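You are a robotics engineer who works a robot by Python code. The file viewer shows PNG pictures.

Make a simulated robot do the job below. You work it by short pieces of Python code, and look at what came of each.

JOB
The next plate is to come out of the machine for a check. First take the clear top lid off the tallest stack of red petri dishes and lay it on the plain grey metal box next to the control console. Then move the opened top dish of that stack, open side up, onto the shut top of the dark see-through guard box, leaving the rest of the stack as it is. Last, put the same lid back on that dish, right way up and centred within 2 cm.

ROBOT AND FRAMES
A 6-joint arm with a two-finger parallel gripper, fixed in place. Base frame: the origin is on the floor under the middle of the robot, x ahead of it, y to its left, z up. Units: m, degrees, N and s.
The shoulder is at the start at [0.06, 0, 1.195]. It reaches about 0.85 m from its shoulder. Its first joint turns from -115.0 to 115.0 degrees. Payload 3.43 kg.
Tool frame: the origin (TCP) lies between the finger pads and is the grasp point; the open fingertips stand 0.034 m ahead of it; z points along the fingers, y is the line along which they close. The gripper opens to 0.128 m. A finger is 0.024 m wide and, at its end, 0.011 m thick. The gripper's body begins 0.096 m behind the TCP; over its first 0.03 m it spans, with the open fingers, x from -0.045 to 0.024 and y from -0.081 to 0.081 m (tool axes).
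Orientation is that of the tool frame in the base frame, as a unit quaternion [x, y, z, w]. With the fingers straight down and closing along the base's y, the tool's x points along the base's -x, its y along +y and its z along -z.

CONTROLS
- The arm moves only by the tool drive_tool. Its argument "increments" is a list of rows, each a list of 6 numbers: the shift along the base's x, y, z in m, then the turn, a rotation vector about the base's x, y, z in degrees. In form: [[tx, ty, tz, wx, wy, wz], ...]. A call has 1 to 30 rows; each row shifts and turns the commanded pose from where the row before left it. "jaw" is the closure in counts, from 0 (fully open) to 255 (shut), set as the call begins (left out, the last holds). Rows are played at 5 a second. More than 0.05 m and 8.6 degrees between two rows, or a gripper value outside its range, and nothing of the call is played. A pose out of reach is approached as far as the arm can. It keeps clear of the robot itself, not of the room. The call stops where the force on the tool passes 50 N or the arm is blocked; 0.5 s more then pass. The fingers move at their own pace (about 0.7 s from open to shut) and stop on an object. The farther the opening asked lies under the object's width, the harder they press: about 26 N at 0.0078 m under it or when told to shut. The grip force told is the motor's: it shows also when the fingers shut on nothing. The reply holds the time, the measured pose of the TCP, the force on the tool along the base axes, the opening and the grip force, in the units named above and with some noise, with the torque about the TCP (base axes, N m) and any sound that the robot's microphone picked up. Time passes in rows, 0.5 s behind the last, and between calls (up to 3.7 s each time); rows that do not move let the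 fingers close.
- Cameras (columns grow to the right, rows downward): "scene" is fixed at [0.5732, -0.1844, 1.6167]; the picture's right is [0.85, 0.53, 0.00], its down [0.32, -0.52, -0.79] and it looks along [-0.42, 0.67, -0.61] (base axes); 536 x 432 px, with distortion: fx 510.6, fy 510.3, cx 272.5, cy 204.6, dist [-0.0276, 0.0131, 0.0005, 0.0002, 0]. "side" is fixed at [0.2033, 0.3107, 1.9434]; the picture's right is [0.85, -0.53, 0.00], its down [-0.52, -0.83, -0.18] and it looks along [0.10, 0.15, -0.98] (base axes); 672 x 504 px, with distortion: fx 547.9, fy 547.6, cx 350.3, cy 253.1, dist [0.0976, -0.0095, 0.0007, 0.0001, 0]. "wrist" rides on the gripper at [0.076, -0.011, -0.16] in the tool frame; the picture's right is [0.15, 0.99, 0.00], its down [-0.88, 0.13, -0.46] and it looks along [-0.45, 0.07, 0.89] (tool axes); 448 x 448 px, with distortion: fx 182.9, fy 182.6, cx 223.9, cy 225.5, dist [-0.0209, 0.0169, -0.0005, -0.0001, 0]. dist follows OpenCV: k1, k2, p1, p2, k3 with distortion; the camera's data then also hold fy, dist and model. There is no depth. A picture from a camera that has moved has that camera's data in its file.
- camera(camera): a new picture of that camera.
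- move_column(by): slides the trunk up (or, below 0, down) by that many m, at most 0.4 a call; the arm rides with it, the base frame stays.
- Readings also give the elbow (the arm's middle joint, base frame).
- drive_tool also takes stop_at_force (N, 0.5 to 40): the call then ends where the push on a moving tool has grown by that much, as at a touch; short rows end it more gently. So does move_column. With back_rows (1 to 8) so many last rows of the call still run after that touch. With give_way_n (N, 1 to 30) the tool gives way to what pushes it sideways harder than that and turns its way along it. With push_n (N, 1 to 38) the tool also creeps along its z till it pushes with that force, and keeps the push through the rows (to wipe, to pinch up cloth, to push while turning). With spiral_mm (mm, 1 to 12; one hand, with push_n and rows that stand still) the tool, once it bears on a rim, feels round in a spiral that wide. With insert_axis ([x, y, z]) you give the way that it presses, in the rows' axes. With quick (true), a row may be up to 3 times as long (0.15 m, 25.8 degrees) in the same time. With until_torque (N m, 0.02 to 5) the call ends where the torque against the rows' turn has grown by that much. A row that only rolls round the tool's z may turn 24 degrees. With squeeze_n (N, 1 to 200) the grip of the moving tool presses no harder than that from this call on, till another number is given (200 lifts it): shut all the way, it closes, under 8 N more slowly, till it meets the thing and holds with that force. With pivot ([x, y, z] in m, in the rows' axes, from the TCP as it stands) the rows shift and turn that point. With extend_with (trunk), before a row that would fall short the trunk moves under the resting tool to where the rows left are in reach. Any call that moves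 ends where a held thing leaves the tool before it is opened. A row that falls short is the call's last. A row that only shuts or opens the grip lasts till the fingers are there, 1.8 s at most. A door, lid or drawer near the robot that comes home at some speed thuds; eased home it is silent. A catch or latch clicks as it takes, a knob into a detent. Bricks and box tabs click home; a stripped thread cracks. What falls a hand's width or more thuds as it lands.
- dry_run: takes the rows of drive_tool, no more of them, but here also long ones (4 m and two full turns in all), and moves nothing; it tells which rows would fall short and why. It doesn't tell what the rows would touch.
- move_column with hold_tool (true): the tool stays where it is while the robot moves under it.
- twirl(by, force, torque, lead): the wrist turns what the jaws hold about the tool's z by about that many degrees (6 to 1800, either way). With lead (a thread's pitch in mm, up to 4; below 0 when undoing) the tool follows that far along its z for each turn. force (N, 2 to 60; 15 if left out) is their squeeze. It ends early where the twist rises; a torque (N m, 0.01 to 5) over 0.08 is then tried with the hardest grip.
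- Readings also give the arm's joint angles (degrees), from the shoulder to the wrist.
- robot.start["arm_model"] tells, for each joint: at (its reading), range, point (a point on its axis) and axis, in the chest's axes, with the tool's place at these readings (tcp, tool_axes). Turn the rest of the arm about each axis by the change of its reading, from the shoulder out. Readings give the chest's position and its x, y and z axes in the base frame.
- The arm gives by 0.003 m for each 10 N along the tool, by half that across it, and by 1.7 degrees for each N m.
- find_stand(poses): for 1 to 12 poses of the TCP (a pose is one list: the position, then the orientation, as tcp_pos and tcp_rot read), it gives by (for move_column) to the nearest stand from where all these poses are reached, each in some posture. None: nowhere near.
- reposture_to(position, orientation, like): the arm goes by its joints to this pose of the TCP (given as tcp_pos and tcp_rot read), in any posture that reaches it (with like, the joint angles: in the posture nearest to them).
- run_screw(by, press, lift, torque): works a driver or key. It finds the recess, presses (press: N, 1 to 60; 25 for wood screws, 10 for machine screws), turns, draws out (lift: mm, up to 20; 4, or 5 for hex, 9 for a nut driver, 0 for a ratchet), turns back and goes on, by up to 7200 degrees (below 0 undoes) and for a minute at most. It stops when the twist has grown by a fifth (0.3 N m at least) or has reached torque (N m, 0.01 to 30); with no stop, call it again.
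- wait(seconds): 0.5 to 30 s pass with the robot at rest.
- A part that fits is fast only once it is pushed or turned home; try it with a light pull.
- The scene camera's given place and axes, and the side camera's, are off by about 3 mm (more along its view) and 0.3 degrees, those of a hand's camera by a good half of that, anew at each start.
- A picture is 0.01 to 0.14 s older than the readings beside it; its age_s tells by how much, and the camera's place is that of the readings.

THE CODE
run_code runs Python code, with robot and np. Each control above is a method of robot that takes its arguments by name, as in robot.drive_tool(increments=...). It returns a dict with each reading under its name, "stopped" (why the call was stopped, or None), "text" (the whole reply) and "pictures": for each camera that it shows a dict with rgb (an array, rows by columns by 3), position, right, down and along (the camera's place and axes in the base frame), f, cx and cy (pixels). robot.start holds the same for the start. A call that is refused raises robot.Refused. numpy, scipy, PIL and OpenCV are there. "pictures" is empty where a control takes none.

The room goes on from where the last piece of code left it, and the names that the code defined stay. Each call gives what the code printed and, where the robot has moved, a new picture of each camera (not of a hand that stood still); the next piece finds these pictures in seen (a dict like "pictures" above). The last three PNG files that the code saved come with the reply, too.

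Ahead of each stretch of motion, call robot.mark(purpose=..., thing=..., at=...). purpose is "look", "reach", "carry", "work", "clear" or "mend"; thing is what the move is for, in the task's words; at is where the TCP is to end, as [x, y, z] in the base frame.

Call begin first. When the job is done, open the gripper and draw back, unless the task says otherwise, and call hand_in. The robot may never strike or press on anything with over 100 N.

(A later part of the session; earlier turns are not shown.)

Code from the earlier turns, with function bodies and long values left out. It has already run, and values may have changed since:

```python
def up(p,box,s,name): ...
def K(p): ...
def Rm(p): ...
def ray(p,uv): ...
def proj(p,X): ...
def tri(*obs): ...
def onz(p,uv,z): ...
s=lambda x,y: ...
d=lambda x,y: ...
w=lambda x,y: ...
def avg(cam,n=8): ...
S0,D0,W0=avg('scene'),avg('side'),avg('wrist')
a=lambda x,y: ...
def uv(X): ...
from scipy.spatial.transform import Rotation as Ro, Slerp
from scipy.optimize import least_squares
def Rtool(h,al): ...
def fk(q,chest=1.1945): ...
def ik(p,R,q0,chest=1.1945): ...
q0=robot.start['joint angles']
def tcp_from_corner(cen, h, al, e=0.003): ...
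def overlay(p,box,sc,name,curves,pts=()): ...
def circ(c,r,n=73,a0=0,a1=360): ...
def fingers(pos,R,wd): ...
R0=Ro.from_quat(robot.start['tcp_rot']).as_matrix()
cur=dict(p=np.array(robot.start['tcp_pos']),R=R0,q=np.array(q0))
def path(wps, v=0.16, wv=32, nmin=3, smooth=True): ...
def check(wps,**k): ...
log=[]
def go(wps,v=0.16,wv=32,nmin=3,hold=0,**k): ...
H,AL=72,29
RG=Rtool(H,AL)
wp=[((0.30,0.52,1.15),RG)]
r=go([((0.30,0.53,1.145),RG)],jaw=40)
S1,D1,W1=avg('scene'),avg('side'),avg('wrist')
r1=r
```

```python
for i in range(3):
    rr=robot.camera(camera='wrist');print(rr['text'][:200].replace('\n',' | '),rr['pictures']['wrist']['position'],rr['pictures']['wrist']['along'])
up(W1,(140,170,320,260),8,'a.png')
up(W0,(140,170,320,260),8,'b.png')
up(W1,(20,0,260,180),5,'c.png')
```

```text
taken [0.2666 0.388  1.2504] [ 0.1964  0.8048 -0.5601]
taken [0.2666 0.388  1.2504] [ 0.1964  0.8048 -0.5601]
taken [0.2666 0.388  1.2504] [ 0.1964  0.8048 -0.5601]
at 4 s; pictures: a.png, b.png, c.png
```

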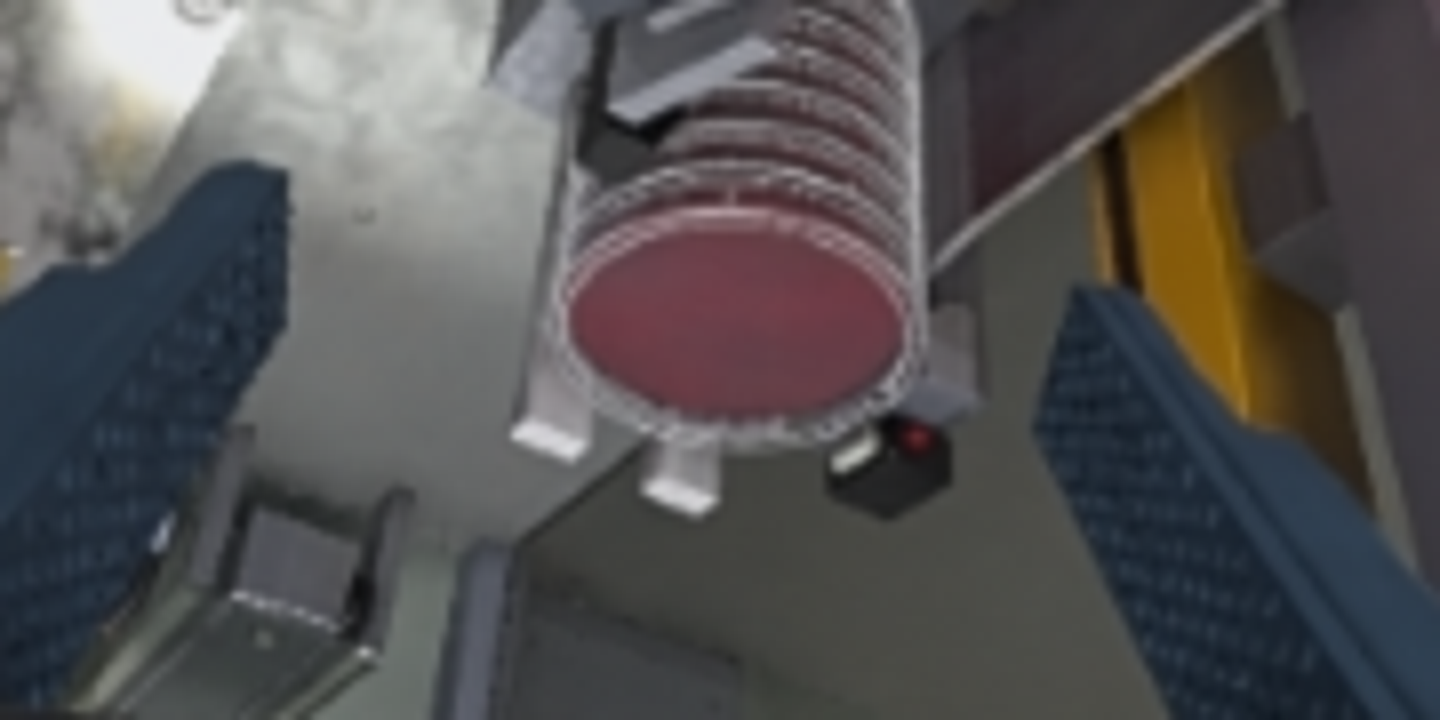

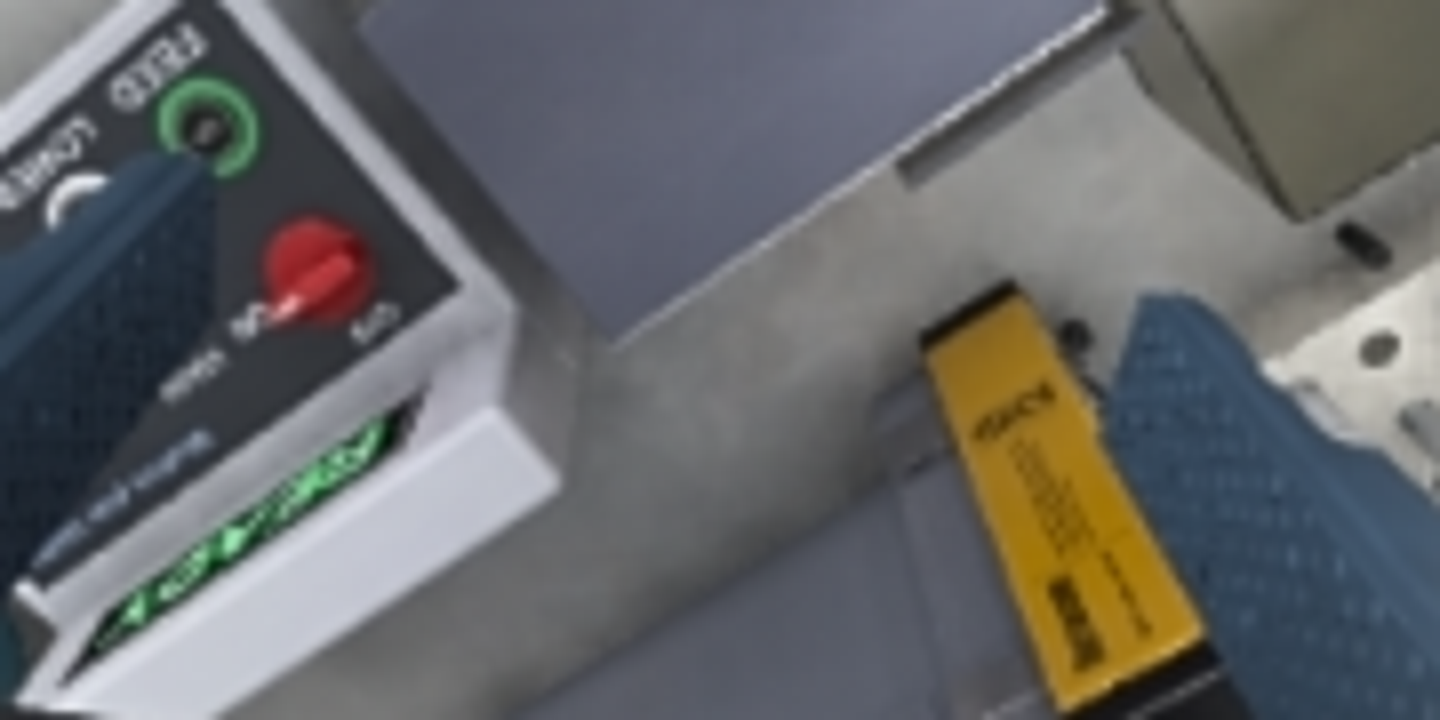

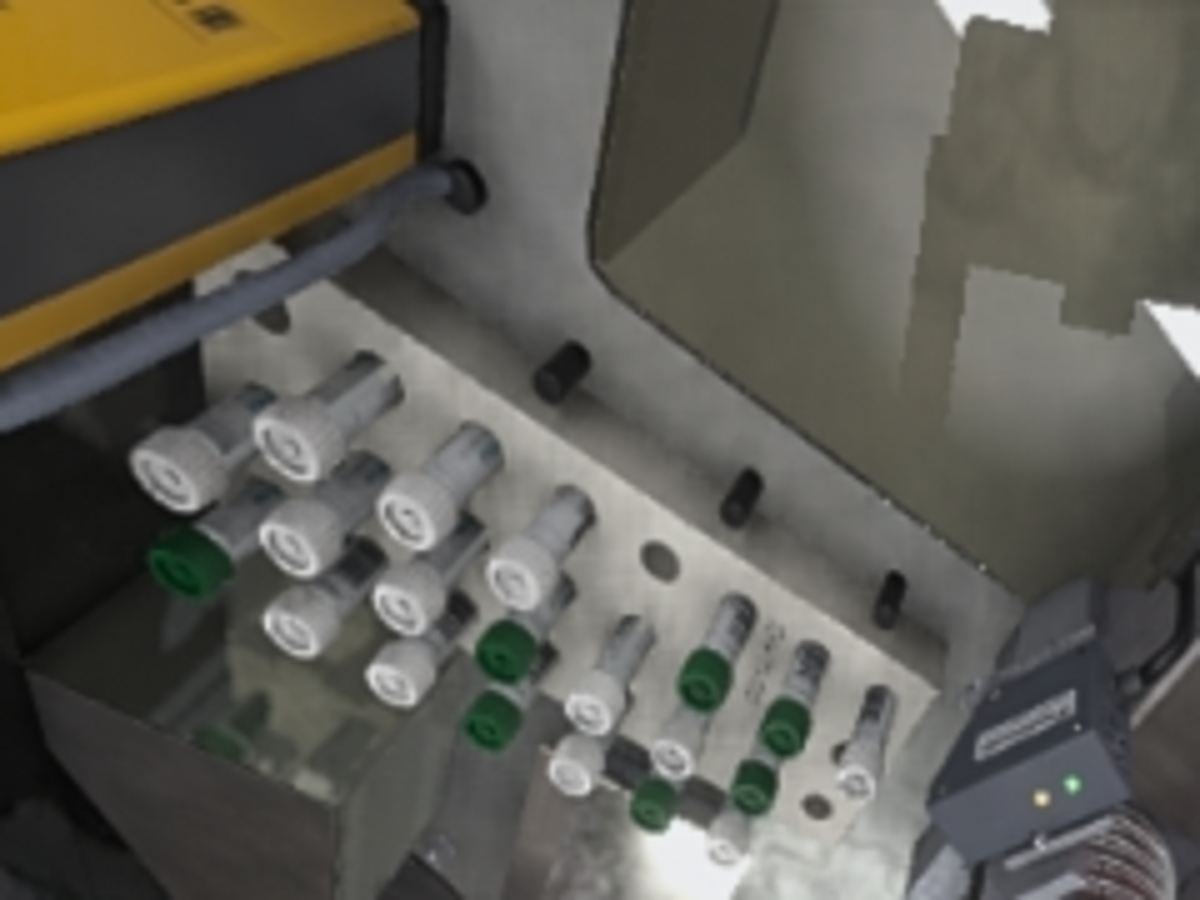

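```python
def px(box,sc): return lambda x,y:np.array([box[0]+(x+.5)/sc-.5,box[1]+(y+.5)/sc-.5])
def pose(r): return np.array(r['tcp_pos']),Ro.from_quat(r['tcp_rot']).as_matrix()
for r_,w_ in ((robot.start,W0),(r1,W1)):
    p_,R_=pose(r_);print(R_.T@(w_['position']-p_),(Rm(w_)@R_).round(4))
RCT=Rm(W0)@R0; PCT=R0.T@(W0['position']-np.array([.364,.252,1.2101]))
def tcp_of(w_):
    R_=Rm(w_).T@RCT;u_,_,v_=np.linalg.svd(R_);R_=u_@v_;return w_['position']-R_@PCT,R_
print(tcp_of(W1)[0],r1['tcp_pos'])
s1=px((270,70),7);d1=px((205,100),6);w1=px((190,120),8);w1a=px((140,170),8);w1c=px((20,0),5)
s0a=px((255,150),7);w0b=px((300,40),6);db=px((285,195),7);s0b=px((255,170),8)
cams={'S':('S',S0),'D':('D',D0),'W0':('W',W0),'W1':('W',W1)}
LM={
'green':{'S':s1(537,932),'D':db(287,141),'W0':w0b(541,751),'W1':w1(355,294)},
'yellow':{'S':s1(571,936),'D':db(311,112),'W0':w0b(535,781),'W1':w1(306,317)},
'post1':{'S':s1(948,677),'D':d1(532,91),'W1':w1(280,897)},
'post2':{'S':s1(1008,751),'D':d1(668,120),'W1':w1(147,840),'W0':w0b(850,1058)},
'red':{'S':s0a(838,96),'D':d1(357,230),'W1':w1(516,836)},
'guardRR':{'S':s0b(886,840),'D':db(826,348),'W0':w1a(1297,221),'W1':w1c(592,262)},
'hole':{'D':d(804,435),'W0':w1a(1379,348),'W1':w1c(660,561)},
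'hole2':{'D':d1(948,352),'W0':w0b(314,1036),'W1':w1c(817,806)},
'tube1':{'S':s0a(989,634),'D':d(624,358),'W0':w0b(349,972),'W1':w1c(856,784)},
'g1':{'S':s(325,786),'D':d(745,1045),'W0':w(397,487)},
'g2':{'S':s(588,740),'D':d(800,793),'W0':w(515,686)},
'g3':{'S':s(722,1068),'W0':w1a(618,348)},
'g4':{'S':s(417,1132),'W0':w(141,693)},
'stain':{'S':s(133,288),'D':np.array((113,298.))},
}
# finger corners: (camera, wrist picture that gives the pose, width, side, x, outer?, pixel)
FC=[('W1',W1,.1078,1,1,0,w1a(1075,286)),('W1',W1,.1078,1,-1,0,w1a(1034,428)),('W1',W1,.1078,-1,1,0,w1a(288,171)),('W1',W1,.1078,-1,-1,0,w1a(287,326)),
('W0',W0,.1282,1,1,0,w1a(1141,293)),('W0',W0,.1282,1,-1,0,w1a(1101,436)),('W0',W0,.1282,-1,1,0,w1a(214,162)),('W0',W0,.1282,-1,-1,0,w1a(216,316)),
('S',W1,.1078,1,1,0,s1(433,631)),('S',W1,.1078,1,-1,0,s1(495,573)),('S',W1,.1078,-1,1,1,s1(787,833)),('S',W1,.1078,-1,-1,1,s1(843,778)),
('S',W0,.1282,1,1,0,s0b(572,398)),('S',W0,.1282,1,-1,0,s0b(692,442)),('S',W0,.1282,-1,1,1,s0b(140,897)),('S',W0,.1282,-1,-1,1,s0b(275,950)),
('D',W1,.1078,1,-1,0,d1(505,564)),('D',W1,.1078,-1,-1,0,d1(920,466))]
def corr(p,x6):
    q=dict(p);R_=Rm(p);q['position']=p['position']+R_.T@x6[:3];R2=Ro.from_rotvec(x6[3:]).as_matrix()@R_
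    q['right'],q['down'],q['along']=R2;return q
def ba():
    names=list(LM);X0=[tri(*[(cams[c][1],u_) for c,u_ in LM[n].items()])[0] for n in names]
    def unpack(x): return {'S':x[:6],'D':x[6:12],'W':x[12:18]},x[18:21],x[21:].reshape(-1,3)
    def f(x,verbose=False):
        cc,fg,X=unpack(x);cs={k:corr(p,cc[t]) for k,(t,p) in cams.items()};res=[]
        for n,Xi in zip(names,X):
            for c,u_ in LM[n].items():
                e=proj(cs[c],Xi)[0]-u_;res+=list(e/.4)
                if verbose and np.abs(e).max()>.6: print(n,c,e.round(2))
        for c,w_,wd,sg,sx,o,u_ in FC:
            p_,R_=tcp_of(w_);Xi=p_+R_@np.array([sx*(.012+fg[0]),sg*(wd/2+o*(.009+fg[1])),.034+fg[2]])
            e=proj(cs[c],Xi)[0]-u_;res+=list(e/.5)
            if verbose: print('f',c,sg,sx,o,e.round(2))
        for t,k in (('S',1),('D',1),('W',.6)):
            res+=list(cc[t][:3]/(k*np.array([.002,.002,.004])))+list(cc[t][3:]/(k*np.radians(.25)))
        res+=list(fg/np.array([.0005,.002,.0005]))
        return np.array(res)
    r=least_squares(f,np.r_[np.zeros(21),np.ravel(X0)],x_scale=1e-3,loss='soft_l1');f(r.x,True)
    cc,fg,X=unpack(r.x);cov=np.linalg.inv(r.jac.T@r.jac);sd=np.sqrt(np.diag(cov))[21:].reshape(-1,3)
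    for k in cc: print(k,(cc[k][:3]*1000).round(1),np.degrees(cc[k][3:]).round(2))
    print('fg',fg.round(4))
    for n,Xi,x0,s_ in zip(names,X,X0,sd): print(n,Xi.round(4),((Xi-x0)*1000).round(1),(s_*1000).round(1))
    return cc,dict(zip(names,X))
CC,XL=ba()
```

```text
[ 0.0757 -0.0138 -0.1584] [[ 0.1473  0.9891  0.    ]
 [-0.8807  0.1312 -0.4553]
 [-0.4503  0.0671  0.8903]]
[ 0.0763647  -0.01198691 -0.16088632] [[ 1.447e-01  9.895e-01  7.000e-04]
 [-8.793e-01  1.288e-01 -4.586e-01]
 [-4.538e-01  6.580e-02  8.886e-01]]
[0.29855707 0.52810249 1.14860841] [0.3005, 0.5289, 1.1462]
f W1 1 1 0 [-0.42 -0.2 ]
f W1 1 -1 0 [-0.57  0.05]
f W1 -1 1 0 [0.93 0.12]
f W1 -1 -1 0 [0.33 0.13]
f W0 1 1 0 [0.09 0.21]
f W0 1 -1 0 [-0.57  0.21]
f W0 -1 1 0 [ 0.62 -0.14]
f W0 -1 -1 0 [0.11 0.13]
f S 1 1 0 [ 1.   -0.47]
f S 1 -1 0 [ 0.19 -0.86]
f S -1 1 1 [-0.17 -0.4 ]
f S -1 -1 1 [ 0.33 -2.05]
f S 1 1 0 [-0.03  0.04]
f S 1 -1 0 [-0.13  0.17]
f S -1 1 1 [ 0.32 -0.21]
f S -1 -1 1 [-0.16  0.66]
f D 1 -1 0 [ 0.27 -0.08]
f D -1 -1 0 [-1.12  0.53]
S [ 3.   0.7 -6.6] [-0.04 -0.02  0.26]
D [ 0.6 -0.5  2.3] [-0.19 -0.04  0.21]
W [0.5 1.1 0.7] [-0.05 -0.42  0.06]
fg [-0.0006  0.0023 -0.0002]
green [0.2943 0.5315 1.0428] [ 0.9  3.7 -1.5] [0.4 1.1 1.5]
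yellow [0.3027 0.5345 1.043 ] [ 0.9  3.9 -1.6] [0.4 1.  1.5]
post1 [0.3408 0.7154 1.0396] [ 0.9  4.7 -1.5] [0.8 1.7 1.6]
post2 [0.37   0.6868 1.0398] [ 0.7  5.5 -1.5] [0.7 1.6 1.5]
red [0.2767 0.7105 1.0272] [ 0.6  3.7 -0.9] [0.6 1.6 1.6]
guardRR [0.3857 0.4255 0.9929] [ 2.   3.9 -3.4] [0.6 0.7 1.5]
hole [0.4514 0.5172 0.8975] [ 1.7  4.9 -3.8] [1.4 1.4 3.2]
hole2 [0.4315 0.6267 0.8989] [ 0.5  4.7 -2. ] [1.2 1.9 3.2]
tube1 [0.3864 0.5815 0.9555] [ 1.6  5.6 -3.4] [0.7 1.3 1.9]
g1 [0.2628 0.2853 0.9732] [ 2.3  2.9 -3.1] [0.6 0.8 2. ]
g2 [0.3432 0.3655 0.9739] [ 2.6  4.1 -3.6] [0.6 1.  1.9]
g3 [0.4581 0.25   0.9732] [ 3.7  4.3 -6.5] [0.9 1.  2.1]
g4 [0.377  0.1704 0.9707] [ 2.7  2.8 -6.3] [0.9 0.9 2.2]
stain [-0.1229  0.649   0.8667] [3.6 0.2 0.9] [2.  2.3 3.7]
at 4 s; pictures: none, as the robot has not moved
```

```python
print(r1['pictures'].keys())
if 'wrist' in r1['pictures']:
    w_=r1['pictures']['wrist'];p_,R_=pose(r1);print(w_['position'],R_.T@(w_['position']-p_),(Rm(w_)@R_).round(4))
for i in range(2):
    rr=robot.wait(seconds=0.5);print(rr['tcp_pos'],rr['tcp_rot'],rr['joint angles'],rr['time'])
    w_=robot.camera(camera='wrist')['pictures']['wrist'];p_,R_=pose(rr);print(w_['position'],R_.T@(w_['position']-p_),(Rm(w_)@R_).round(4))
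print(fk(rr['joint angles'])[0], seen['wrist']['position'])
```

```text
dict_keys([])
[0.3007, 0.5285, 1.146] [-0.57, 0.783, 0.147, 0.202] [-63.8, 26.8, 0.0, 84.7, 6.2, 40.0, -12.0] 4.1
[0.2674 0.3873 1.2494] [ 0.07654259 -0.01170411 -0.16044356] [[ 0.1452  0.9894  0.001 ]
 [-0.8798  0.1295 -0.4573]
 [-0.4525  0.0656  0.8893]]
[0.3008, 0.5275, 1.1459] [-0.569, 0.783, 0.147, 0.203] [-63.8, 26.7, 0.0, 84.8, 6.1, 39.9, -12.0] 4.6
[0.2675 0.3869 1.2496] [ 0.07558436 -0.01186391 -0.16055277] [[ 1.458e-01  9.893e-01  2.000e-04]
 [-8.803e-01  1.297e-01 -4.563e-01]
 [-4.514e-01  6.630e-02  8.899e-01]]
[0.30067366 0.52793737 1.14607703] [0.2666 0.388  1.2504]
at 5 s; pictures: scene, wrist, side
```

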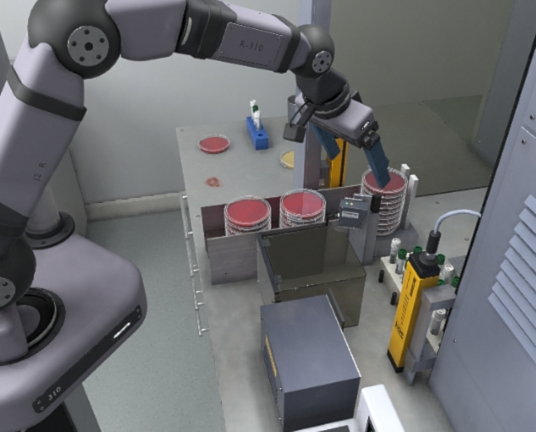

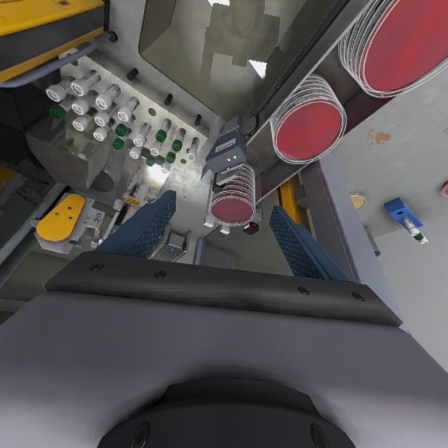

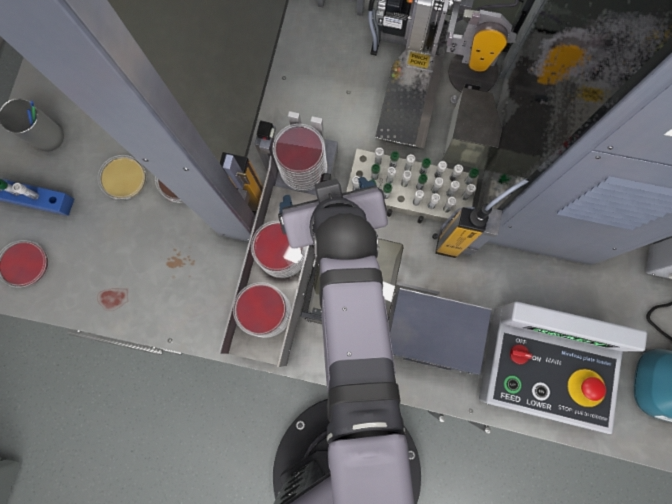

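```python
Sc,Dc,W0c,W1c=corr(S0,CC['S']),corr(D0,CC['D']),corr(W0,CC['W']),corr(W1,CC['W'])
def vert(*obs):
    A=[];b=[]
    for p,u_ in obs:
        o,dd=ray(p,u_);n=np.array([-dd[1],dd[0]]);n/=np.linalg.norm(n);A.append(n);b.append(n@o[:2])
    return np.linalg.lstsq(np.array(A),np.array(b),rcond=None)[0]
C=tri((Sc,s0a(917,204)),(Dc,px((255,105),10)(436,430)),(W1c,w1(335,728)))[0];print('C',C)
def al(X,h=72):
    X=np.array(X);f=np.array([np.cos(np.radians(h)),np.sin(np.radians(h))]);l=np.array([-f[1],f[0]]);dd=X[:2]-C[:2]
    return 'along %.4f left %.4f'%(dd@f,dd@l)+(' z %.4f'%X[2] if len(X)>2 else '')
for nm,o in dict(rear=[(Sc,s1(548,530)),(Dc,d1(300,445)),(W1c,w1(695,600))],front=[(Sc,s1(428,760)),(Dc,d1(290,520)),(W1c,w1(820,650))],
  pilF=[(Sc,s1(243,700)),(Dc,d1(130,640)),(W1c,w1(1100,530))],pilR=[(Sc,s1(355,600)),(Dc,d1(150,480)),(W1c,w1(950,720))]).items():
    X=vert(*o);print(nm,X.round(4),al(X))
for z in (1.04,1.06,1.08,1.1,1.12,1.15):
    print(z,'blackcorner',al(onz(Dc,d1(255,345),z)),al(onz(Dc,d1(240,432),z)),'| plate',al(onz(Dc,d1(167,333),z)),al(onz(Dc,d1(150,415),z)))
print('yellow top',[al(onz(Sc,s1(500,478),z)) for z in (1.04,1.06,1.08)])
print('greypost',al(tri((Dc,d1(385,292)),(W1c,w1(524,790)))[0]),tri((Dc,d1(355,268)),(W1c,w1(545,795))))
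print('greypost',[al(onz(Dc,d1(*q),1.015)) for q in ((385,292),(390,250),(325,285))])
print('sensor',[al(onz(Dc,d1(*q),1.037)) for q in ((385,222),(405,140),(312,210))])
print('white',al(tri((Dc,d1(402,195)),(W1c,w1(455,850)),(Sc,s0a(893,103)))[0]))
print('post2',[al(onz(Dc,d1(*q),1.04)) for q in ((697,142),(636,130))])
print('sensor2',[al(onz(Dc,px((255,105),10)(*q),1.037)) for q in ((690,685),(750,685),(750,750))])
```

```text
C [0.3188 0.6647 1.0269]
rear [0.2297 0.6668] along -0.0256 left 0.0854
front [0.214  0.6272] along -0.0681 left 0.0881
pilF [0.1636 0.6044] along -0.1053 left 0.1290
pilR [0.1904 0.6231] along -0.0793 left 0.1093
1.04 blackcorner along -0.0020 left 0.0893 z 1.0400 along -0.0264 left 0.0989 z 1.0400 | plate along 0.0074 left 0.1128 z 1.0400 along -0.0155 left 0.1226 z 1.0400
1.06 blackcorner along -0.0102 left 0.0872 z 1.0600 along -0.0341 left 0.0967 z 1.0600 | plate along -0.0010 left 0.1103 z 1.0600 along -0.0234 left 0.1198 z 1.0600
1.08 blackcorner along -0.0185 left 0.0853 z 1.0800 along -0.0418 left 0.0945 z 1.0800 | plate along -0.0095 left 0.1078 z 1.0800 along -0.0313 left 0.1172 z 1.0800
1.1 blackcorner along -0.0266 left 0.0832 z 1.1000 along -0.0494 left 0.0922 z 1.1000 | plate along -0.0179 left 0.1052 z 1.1000 along -0.0392 left 0.1144 z 1.1000
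1.12 blackcorner along -0.0348 left 0.0813 z 1.1200 along -0.0570 left 0.0901 z 1.1200 | plate along -0.0262 left 0.1027 z 1.1200 along -0.0471 left 0.1116 z 1.1200
1.15 blackcorner along -0.0471 left 0.0783 z 1.1500 along -0.0686 left 0.0868 z 1.1500 | plate along -0.0389 left 0.0989 z 1.1500 along -0.0589 left 0.1076 z 1.1500
yellow top ['along 0.0371 left 0.1606 z 1.0400', 'along 0.0106 left 0.1375 z 1.0600', 'along -0.0158 left 0.1144 z 1.0800']
greypost along 0.0101 left 0.0505 z 1.0274 (array([0.2698, 0.7043, 1.0188]), [array([-0.5,  0.4]), array([-0.5,  0.1])])
greypost ['along 0.0153 left 0.0511 z 1.0150', 'along 0.0277 left 0.0468 z 1.0150', 'along 0.0215 left 0.0678 z 1.0150']
sensor ['along 0.0268 left 0.0452 z 1.0370', 'along 0.0499 left 0.0341 z 1.0370', 'along 0.0353 left 0.0649 z 1.0370']
white along 0.0372 left 0.0390 z 1.0295
post2 ['along 0.0279 left -0.0480 z 1.0400', 'along 0.0357 left -0.0317 z 1.0400']
sensor2 ['along -0.0600 left -0.0317 z 1.0370', 'along -0.0626 left -0.0418 z 1.0370', 'along -0.0739 left -0.0389 z 1.0370']
at 5 s; pictures: none, as the robot has not moved
```

```python
hov=tcp_from_corner((0.3185,0.6645,1.047),H,AL);print(hov)
robot.mark(purpose="reach",thing="clear top lid of the tallest stack",at=[float(x) for x in hov])
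mid=hov+np.array([-0.004,-0.025,0.022])
r=go([(mid,RG),(hov,RG)],v=0.10,hold=2)
S2,D2,W2=avg('scene'),avg('side'),avg('wrist');r2=r
print(tcp_of(W2)[0])
up(W2,(150,130,310,270),8,'a.png')
up(S2,(330,110,440,240),9,'b.png')
up(D2,(225,90,365,220),8,'c.png')
```

```text
[0.31572253 0.65595182 1.08255479]
time: 6.9
tcp_pos: [0.3163, 0.6536, 1.0823]
tcp_rot: [-0.568, 0.784, 0.146, 0.202]
ft_force: [0.0, -0.1, 0.7]
mean force: [0.24, 0.48, -0.02]
torque: [0.0, -0.02, -0.02]
gripper_width: 0.1078
finger_force: 0.2
joint angles: [-68.1, 60.7, 0.0, 37.3, 2.3, 53.2, -4.9]
elbow: [0.1619, 0.2563, 1.31]
joints allow a turn about the tool's z of: [170.0, -160.0]
trunk travel left (down, up): [-0.875, 0.115]
chest position: [0.0, -0.0, 1.1945]
chest axes: [[1.0, 0.0, 0.0], [0.0, 1.0, 0.0], [0.0, 0.0, 1.0]]
cmd [0.3157 0.656  1.0826] rot err [-0.13  0.01 -0.16]
[0.31408392 0.65329324 1.08377028]
at 7 s; pictures: scene, wrist, side, a.png, b.png, c.png
```

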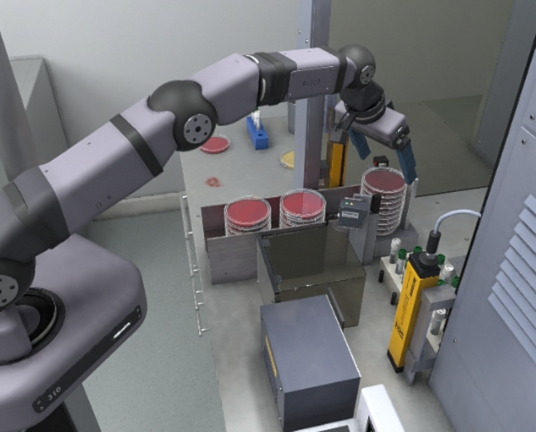

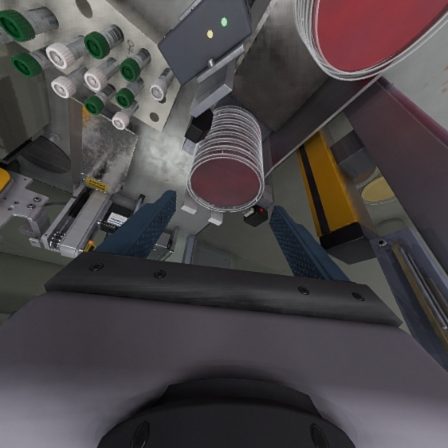

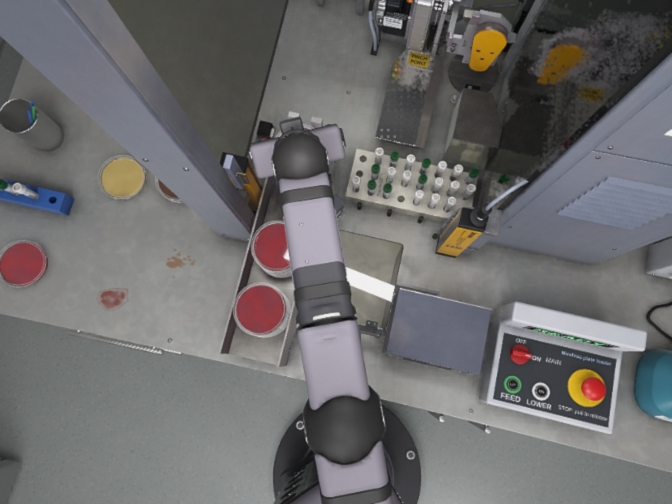

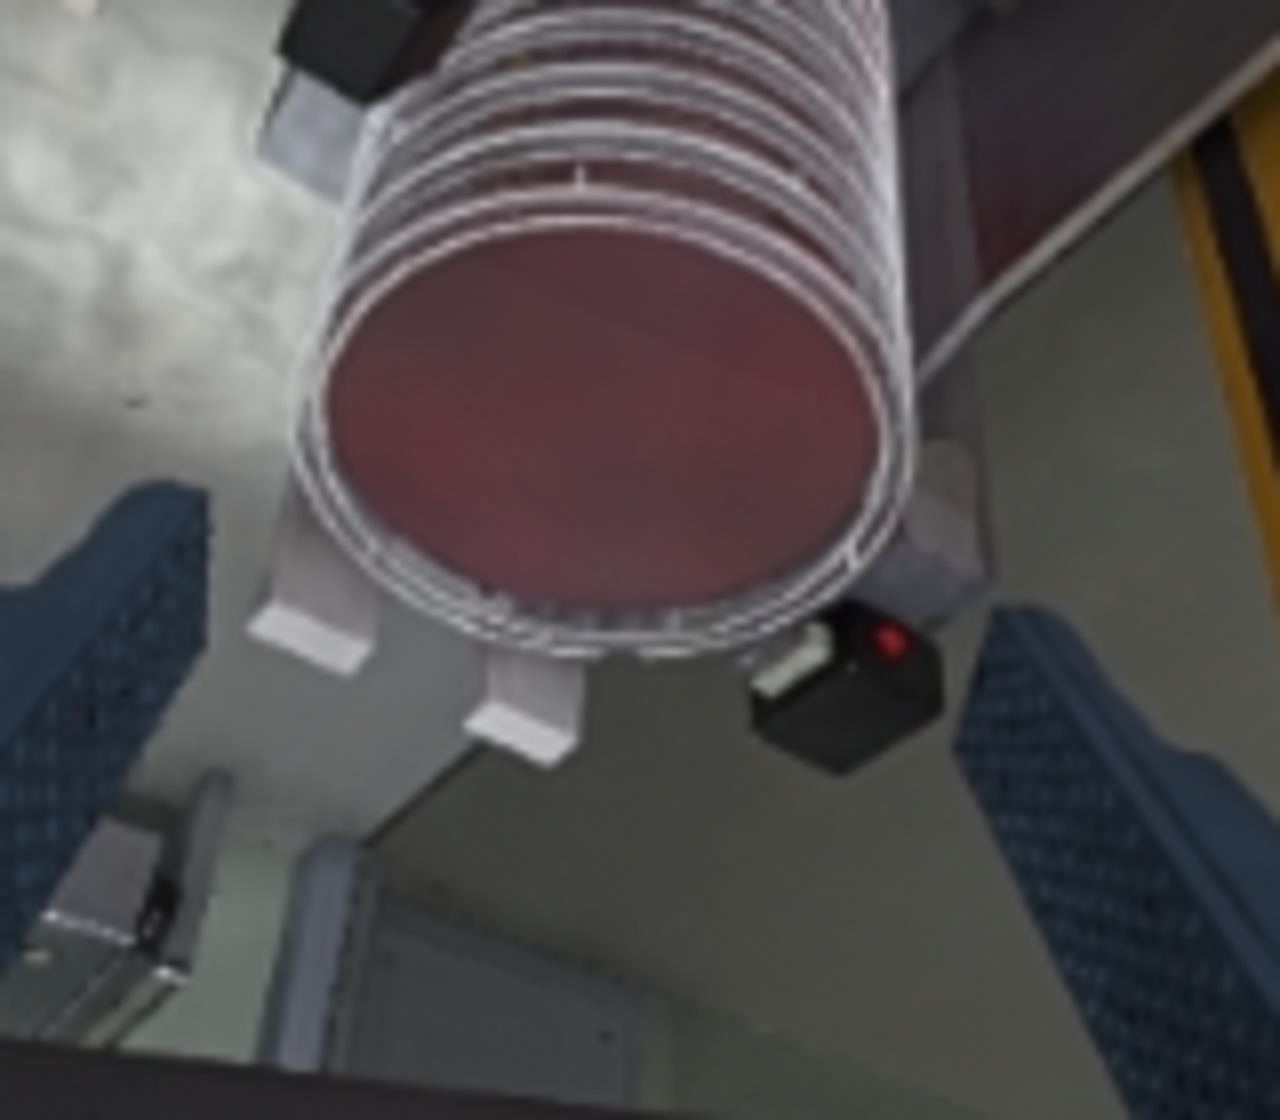

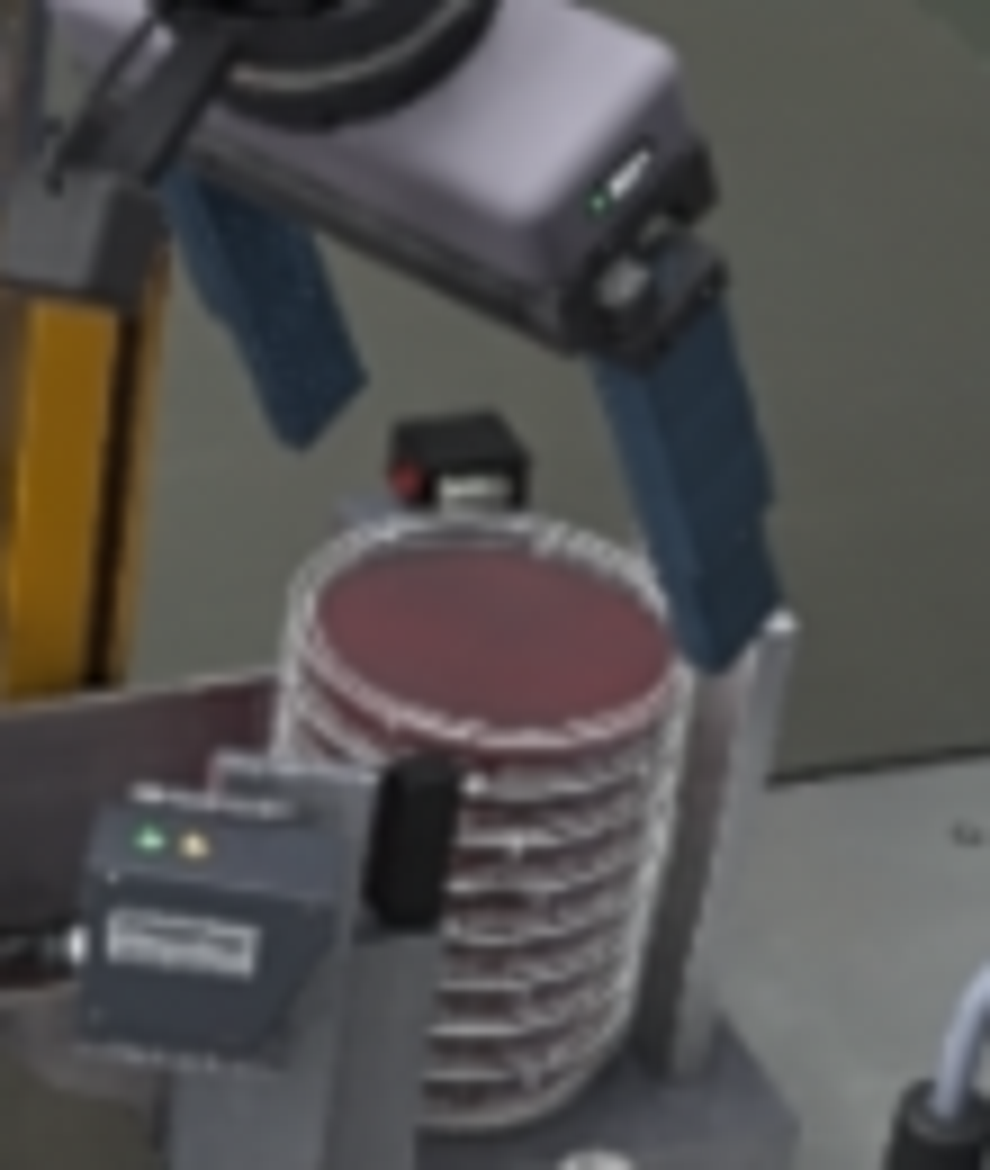

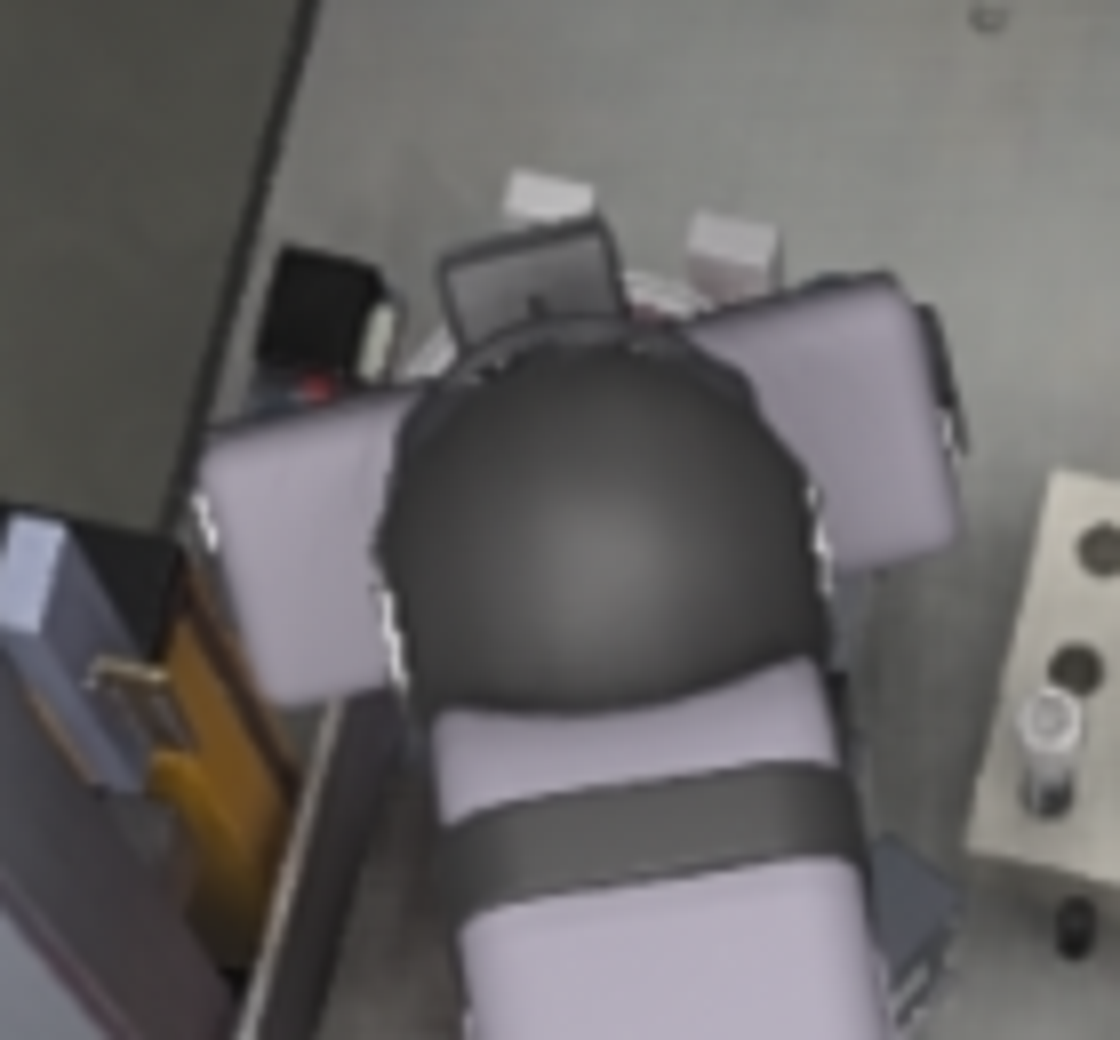

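```python
p_,R_=pose(r2);print(R_.T@(W2['position']-p_),(Rm(W2)@R_).round(4))
PCT=np.array([0.0761,-0.0118,-0.1605]);RCT=np.array([[.1454,.9894,.0006],[-.8799,.1294,-.4571],[-.4522,.066,.8894]])
def blob(p,u0,fn,rad=3):
    x,y=np.round(u0).astype(int);A=fn(p['f32'][y-rad:y+rad+1,x-rad:x+rad+1]);A=np.clip(A-(A.max()+np.median(A))/2*1.0,0,None)
    yy,xx=np.mgrid[-rad:rad+1,-rad:rad+1];return np.array([x+(A*xx).sum()/A.sum(),y+(A*yy).sum()/A.sum()])
w2=px((150,130),8);s2=px((330,110),9)
cams['W2']=('W',W2);cams['W0']=('W0',W0)
gfn=lambda A:A[...,1];rfn=lambda A:A[...,0]
LM['green']['W2']=blob(W2,(224,22),gfn,4);LM['yellow']['W2']=blob(W2,(210,34),rfn,4)
LM['post1']['W2']=w2(522,735);LM['post2']['W2']=w2(309,637);LM['red']['W2']=w2(890,637)
print(LM['green']['W2'],LM['yellow']['W2'])
FC=[f for f in FC if not (f[1] is W0)]+[('S',W2,.1078,1,1,0,s2(301,453)),('S',W2,.1078,1,-1,0,s2(368,380)),('S',W2,.1078,-1,1,1,s2(718,678))]
def ba():
    names=list(LM);X0=[tri(*[(cams[c][1],u_) for c,u_ in LM[n].items()])[0] for n in names]
    def unpack(x): return {'S':x[:6],'D':x[6:12],'W':x[12:18],'W0':x[12:18]+x[18:24]},x[24:27],x[27:].reshape(-1,3)
    def f(x,verbose=False):
        cc,fg,X=unpack(x);cs={k:corr(p,cc[t]) for k,(t,p) in cams.items()};res=[]
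        for n,Xi in zip(names,X):
            for c,u_ in LM[n].items():
                e=proj(cs[c],Xi)[0]-u_;res+=list(e/.35)
                if verbose and np.abs(e).max()>.6: print(n,c,e.round(2))
        for c,w_,wd,sg,sx,o,u_ in FC:
            p_,R_=tcp_of(w_);Xi=p_+R_@np.array([sx*(.012+fg[0]),sg*(wd/2+o*(.009+fg[1])),.034+fg[2]])
            e=proj(cs[c],Xi)[0]-u_;res+=list(e/.5)
            if verbose: print('f',c,sg,sx,o,e.round(2))
        for t,k in (('S',1),('D',1),('W',.6)):
            res+=list(cc[t][:3]/(k*np.array([.002,.002,.004])))+list(cc[t][3:]/(k*np.radians(.25)))
        res+=list(x[18:21]/.002)+list(x[21:24]/np.radians(.2))
        res+=list(fg/np.array([.0005,.002,.0005]))
        return np.array(res)
    r=least_squares(f,np.r_[np.zeros(27),np.ravel(X0)],x_scale=1e-3,loss='soft_l1');f(r.x,True)
    cc,fg,X=unpack(r.x);cov=np.linalg.inv(r.jac.T@r.jac);sd=np.sqrt(np.diag(cov))[27:].reshape(-1,3)
    for k in cc: print(k,(cc[k][:3]*1000).round(1),np.degrees(cc[k][3:]).round(2))
    print('fg',fg.round(4))
    for n,Xi,x0,s_ in zip(names,X,X0,sd): print(n,Xi.round(4),((Xi-x0)*1000).round(1),(s_*1000).round(1))
    return cc,dict(zip(names,X))
CC,XL=ba()
Sc,Dc,W0c,W1c,W2c=corr(S0,CC['S']),corr(D0,CC['D']),corr(W0,CC['W0']),corr(W1,CC['W']),corr(W2,CC['W'])
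from scipy.ndimage import map_coordinates
from scipy.optimize import minimize
def ringscore(p,c,r,a0=0,a1=360,ch=1):
    q=proj(p,circ(c,r,180,a0,a1));return map_coordinates(p['f32'][...,ch],[q[:,1],q[:,0]],order=1).mean()
up(W2,(180,135,275,220),14,'a.png')
```

```text
[ 0.07617099 -0.01233632 -0.15996026] [[ 0.1496  0.9888 -0.0019]
 [-0.8793  0.1322 -0.4576]
 [-0.4521  0.0702  0.8892]]
[223.68745647  21.42601152] [209.5723784   33.78821954]
post2 W2 [-0.02  0.73]
f W1 1 1 0 [-0.56 -0.67]
f W1 1 -1 0 [-0.67 -0.1 ]
f W1 -1 1 0 [0.53 0.08]
f W1 -1 -1 0 [0.11 0.31]
f S 1 1 0 [ 0.57 -0.36]
f S 1 -1 0 [-0.19 -0.95]
f S -1 1 1 [-0.25 -0.56]
f S -1 -1 1 [ 0.3  -2.42]
f D 1 -1 0 [0.16 0.14]
f D -1 -1 0 [-1.26  0.15]
f S 1 1 0 [0.17 0.36]
f S 1 -1 0 [-0.23  0.57]
f S -1 1 1 [0.08 0.6 ]
S [ 1.3 -1.3 -2.7] [ 0.15 -0.28 -0.12]
D [ 0.2 -1.   5.8] [-0.23 -0.13 -0.17]
W [ 0.9 -0.   2.7] [-0.06  0.1  -0.02]
W0 [3.7 0.  1.2] [-0.02  0.08 -0.3 ]
fg [-0.0005  0.0018 -0.0001]
green [0.2964 0.5323 1.0409] [ 2.4  3.6 -2.6] [0.4 0.7 1. ]
yellow [0.3049 0.5352 1.0412] [ 2.5  3.7 -2.8] [0.4 0.7 1. ]
post1 [0.3442 0.7158 1.0367] [ 3.6  6.1 -5.2] [0.6 1.4 1.3]
post2 [0.3732 0.6867 1.0372] [ 3.7  6.2 -4.7] [0.6 1.2 1.2]
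red [0.2802 0.7114 1.024 ] [ 3.   5.  -4.1] [0.5 1.5 1.5]
guardRR [0.3868 0.4255 0.9916] [ 3.1  3.9 -4.7] [0.7 0.8 1.5]
hole [0.4533 0.5165 0.8963] [ 3.6  4.2 -5. ] [1.3 1.3 3.1]
hole2 [0.4344 0.6262 0.897 ] [ 3.4  4.2 -3.9] [1.1 1.7 2.8]
tube1 [0.3888 0.5813 0.9536] [ 4.   5.4 -5.3] [0.7 1.2 1.6]
g1 [0.263  0.2866 0.9723] [ 2.5  4.2 -4. ] [0.8 1.2 1.9]
g2 [0.3439 0.366  0.9727] [ 3.3  4.6 -4.8] [0.8 1.2 1.8]
g3 [0.4575 0.2498 0.9726] [ 3.1  4.1 -7.1] [1.2 1.4 2. ]
g4 [0.3759 0.171  0.9703] [ 1.6  3.4 -6.7] [1.2 1.5 2.1]
stain [-0.1195  0.6525  0.8642] [ 7.   3.7 -1.6] [2.  2.  3.3]
at 7 s; pictures: a.png
```

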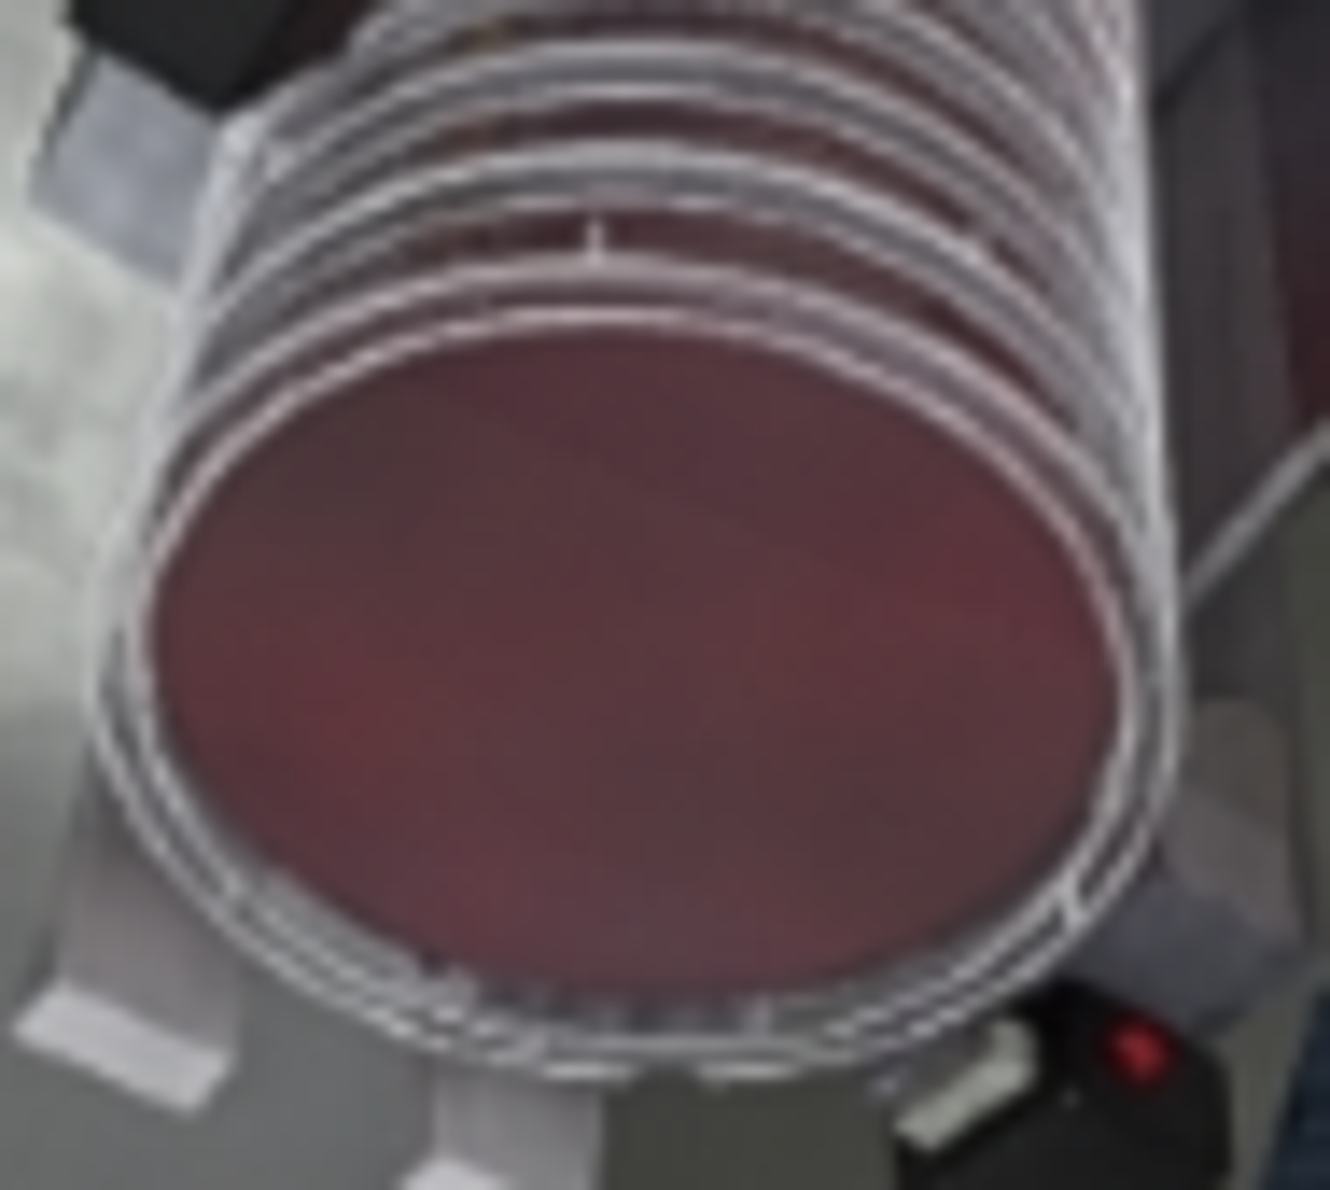

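```python
w2z=px((180,135),14)
outer=[w2z(*q) for q in [(600,262),(400,292),(250,368),(100,640),(100,720),(165,860),(300,980),(450,1050),(590,1075),(750,1075),(950,1020),(1100,895),(1170,720),(1130,530),(1000,385),(800,285)]]
inner=[w2z(*q) for q in [(600,316),(400,345),(250,430),(140,600),(150,730),(250,890),(450,1010),(650,1046),(850,1020),(1000,940),(1100,820),(1128,690),(1070,530),(930,400),(760,331)]]
def fitring(p,pts,z):
    X=np.array([np.array(ray(p,u_)[0])+ray(p,u_)[1]*(z-p['position'][2])/ray(p,u_)[1][2] for u_ in pts])
    r=least_squares(lambda x:np.hypot(X[:,0]-x[0],X[:,1]-x[1])-x[2],[*X[:,:2].mean(0),.045]);return r.x,np.std(r.fun)
for z in (1.022,1.026,1.03): print(z,fitring(W2c,outer,z),fitring(W2c,inner,z))
def joint(views,x0,fixr=None):
    def sc(x): return -sum(ringscore(p,x[:3]/1000,(fixr*1000 if fixr else x[3])/1000)*wt for p,wt in views)
    x0=np.array(x0)*1000
    r=minimize(sc,x0,method='Nelder-Mead',options=dict(initial_simplex=np.vstack([x0,x0+np.eye(4)*.6]),xatol=.01,fatol=.001));return (r.x/1000).round(4),round(r.fun,1)
for z in (1.023,1.026,1.029):
    x,_=fitring(W2c,outer,z);print('outer',joint([(W2c,2),(W1c,1),(Sc,1),(Dc,.5)],[x[0],x[1],z,x[2]]))
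    x,_=fitring(W2c,inner,z);print('inner',joint([(W2c,2),(W1c,1),(Sc,1),(Dc,.5)],[x[0],x[1],z,x[2]]))
```

```text
1.022 (array([0.32256474, 0.66745608, 0.04649869]), np.float64(0.0004222224713224254)) (array([0.32238434, 0.66678917, 0.04203081]), np.float64(0.00019724044870134098))
1.026 (array([0.32158124, 0.6636996 , 0.04535054]), np.float64(0.000411796903749057)) (array([0.3214053 , 0.66304916, 0.04099298]), np.float64(0.00019237016403907546))
1.03 (array([0.32059775, 0.65994312, 0.04420238]), np.float64(0.00040137133617567815)) (array([0.32042626, 0.65930915, 0.03995515]), np.float64(0.00018749987937682859))
outer (array([0.3211, 0.6612, 1.0285, 0.0444]), np.float64(-588.5))
inner (array([0.3217, 0.664 , 1.0256, 0.0416]), np.float64(-562.3))
outer (array([0.3211, 0.6612, 1.0285, 0.0444]), np.float64(-588.5))
inner (array([0.3217, 0.664 , 1.0256, 0.0416]), np.float64(-562.3))
outer (array([0.3211, 0.6612, 1.0285, 0.0444]), np.float64(-588.5))
inner (array([0.3217, 0.664 , 1.0256, 0.0416]), np.float64(-562.3))
at 7 s; pictures: none, as the robot has not moved
```

```python
LC=np.array([0.3214,0.6627,1.027])
tg=tcp_from_corner((LC[0],LC[1],LC[2]-0.0065),H,AL,e=0.0025)
off=tcp_of(W2)[0]-cur['p'];print('off',off,'tg',tg)
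robot.mark(purpose="reach",thing="clear top lid of the tallest stack",at=[float(x) for x in tg])
r=go([(tg-off,RG)],v=0.03,hold=2,stop_at_force=4)
S3,W3=avg('scene'),avg('wrist');r3=r
p3,R3=tcp_of(W3);print(p3,p3-tg)
W3c=corr(W3,CC['W']);S3c=corr(S3,CC['S'])
print(joint([(W3c,2),(W2c,2),(W1c,1),(Sc,1),(Dc,.5)],[.3217,.664,1.0256,.0416]),joint([(W3c,2),(W2c,2),(W1c,1),(Sc,1),(Dc,.5)],[.3211,.6612,1.0285,.0444]))
overlay(W3c,(160,140,300,250),10,'a.png',[],[(circ(LC,.045,37),(0,255,0))])
overlay(S3c,(330,125,440,225),10,'b.png',fingers(p3,R3,.1078),[(circ(LC,.045,37),(0,255,0))])
```

```text
off [ 0.00043209 -0.00214098 -0.00073532] tg [0.31877704 0.65462735 1.05605479]
time: 8.8
tcp_pos: [0.3185, 0.6548, 1.0558]
tcp_rot: [-0.57, 0.783, 0.147, 0.203]
ft_force: [0.6, 0.2, 0.4]
mean force: [-0.27, -0.28, -0.03]
torque: [0.02, -0.02, -0.01]
gripper_width: 0.1078
finger_force: 0.0
joint angles: [-67.8, 62.6, 0.0, 38.8, 2.6, 49.8, -5.5]
elbow: [0.1637, 0.2588, 1.303]
joints allow a turn about the tool's z of: [170.0, -160.0]
trunk travel left (down, up): [-0.875, 0.115]
chest position: [0.0, -0.0, 1.1945]
chest axes: [[1.0, 0.0, 0.0], [0.0, 1.0, 0.0], [0.0, 0.0, 1.0]]
cmd [0.3183 0.6568 1.0568] rot err [-0.   -0.07  0.09]
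[0.3187685  0.65554131 1.05356251] [-8.53376626e-06  9.13964833e-04 -2.49227647e-03]
(array([0.3215, 0.6644, 1.0252, 0.0418]), np.float64(-804.9)) (array([0.3202, 0.6616, 1.027 , 0.0443]), np.float64(-835.4))
at 9 s; pictures: scene, wrist, side, a.png, b.png
```

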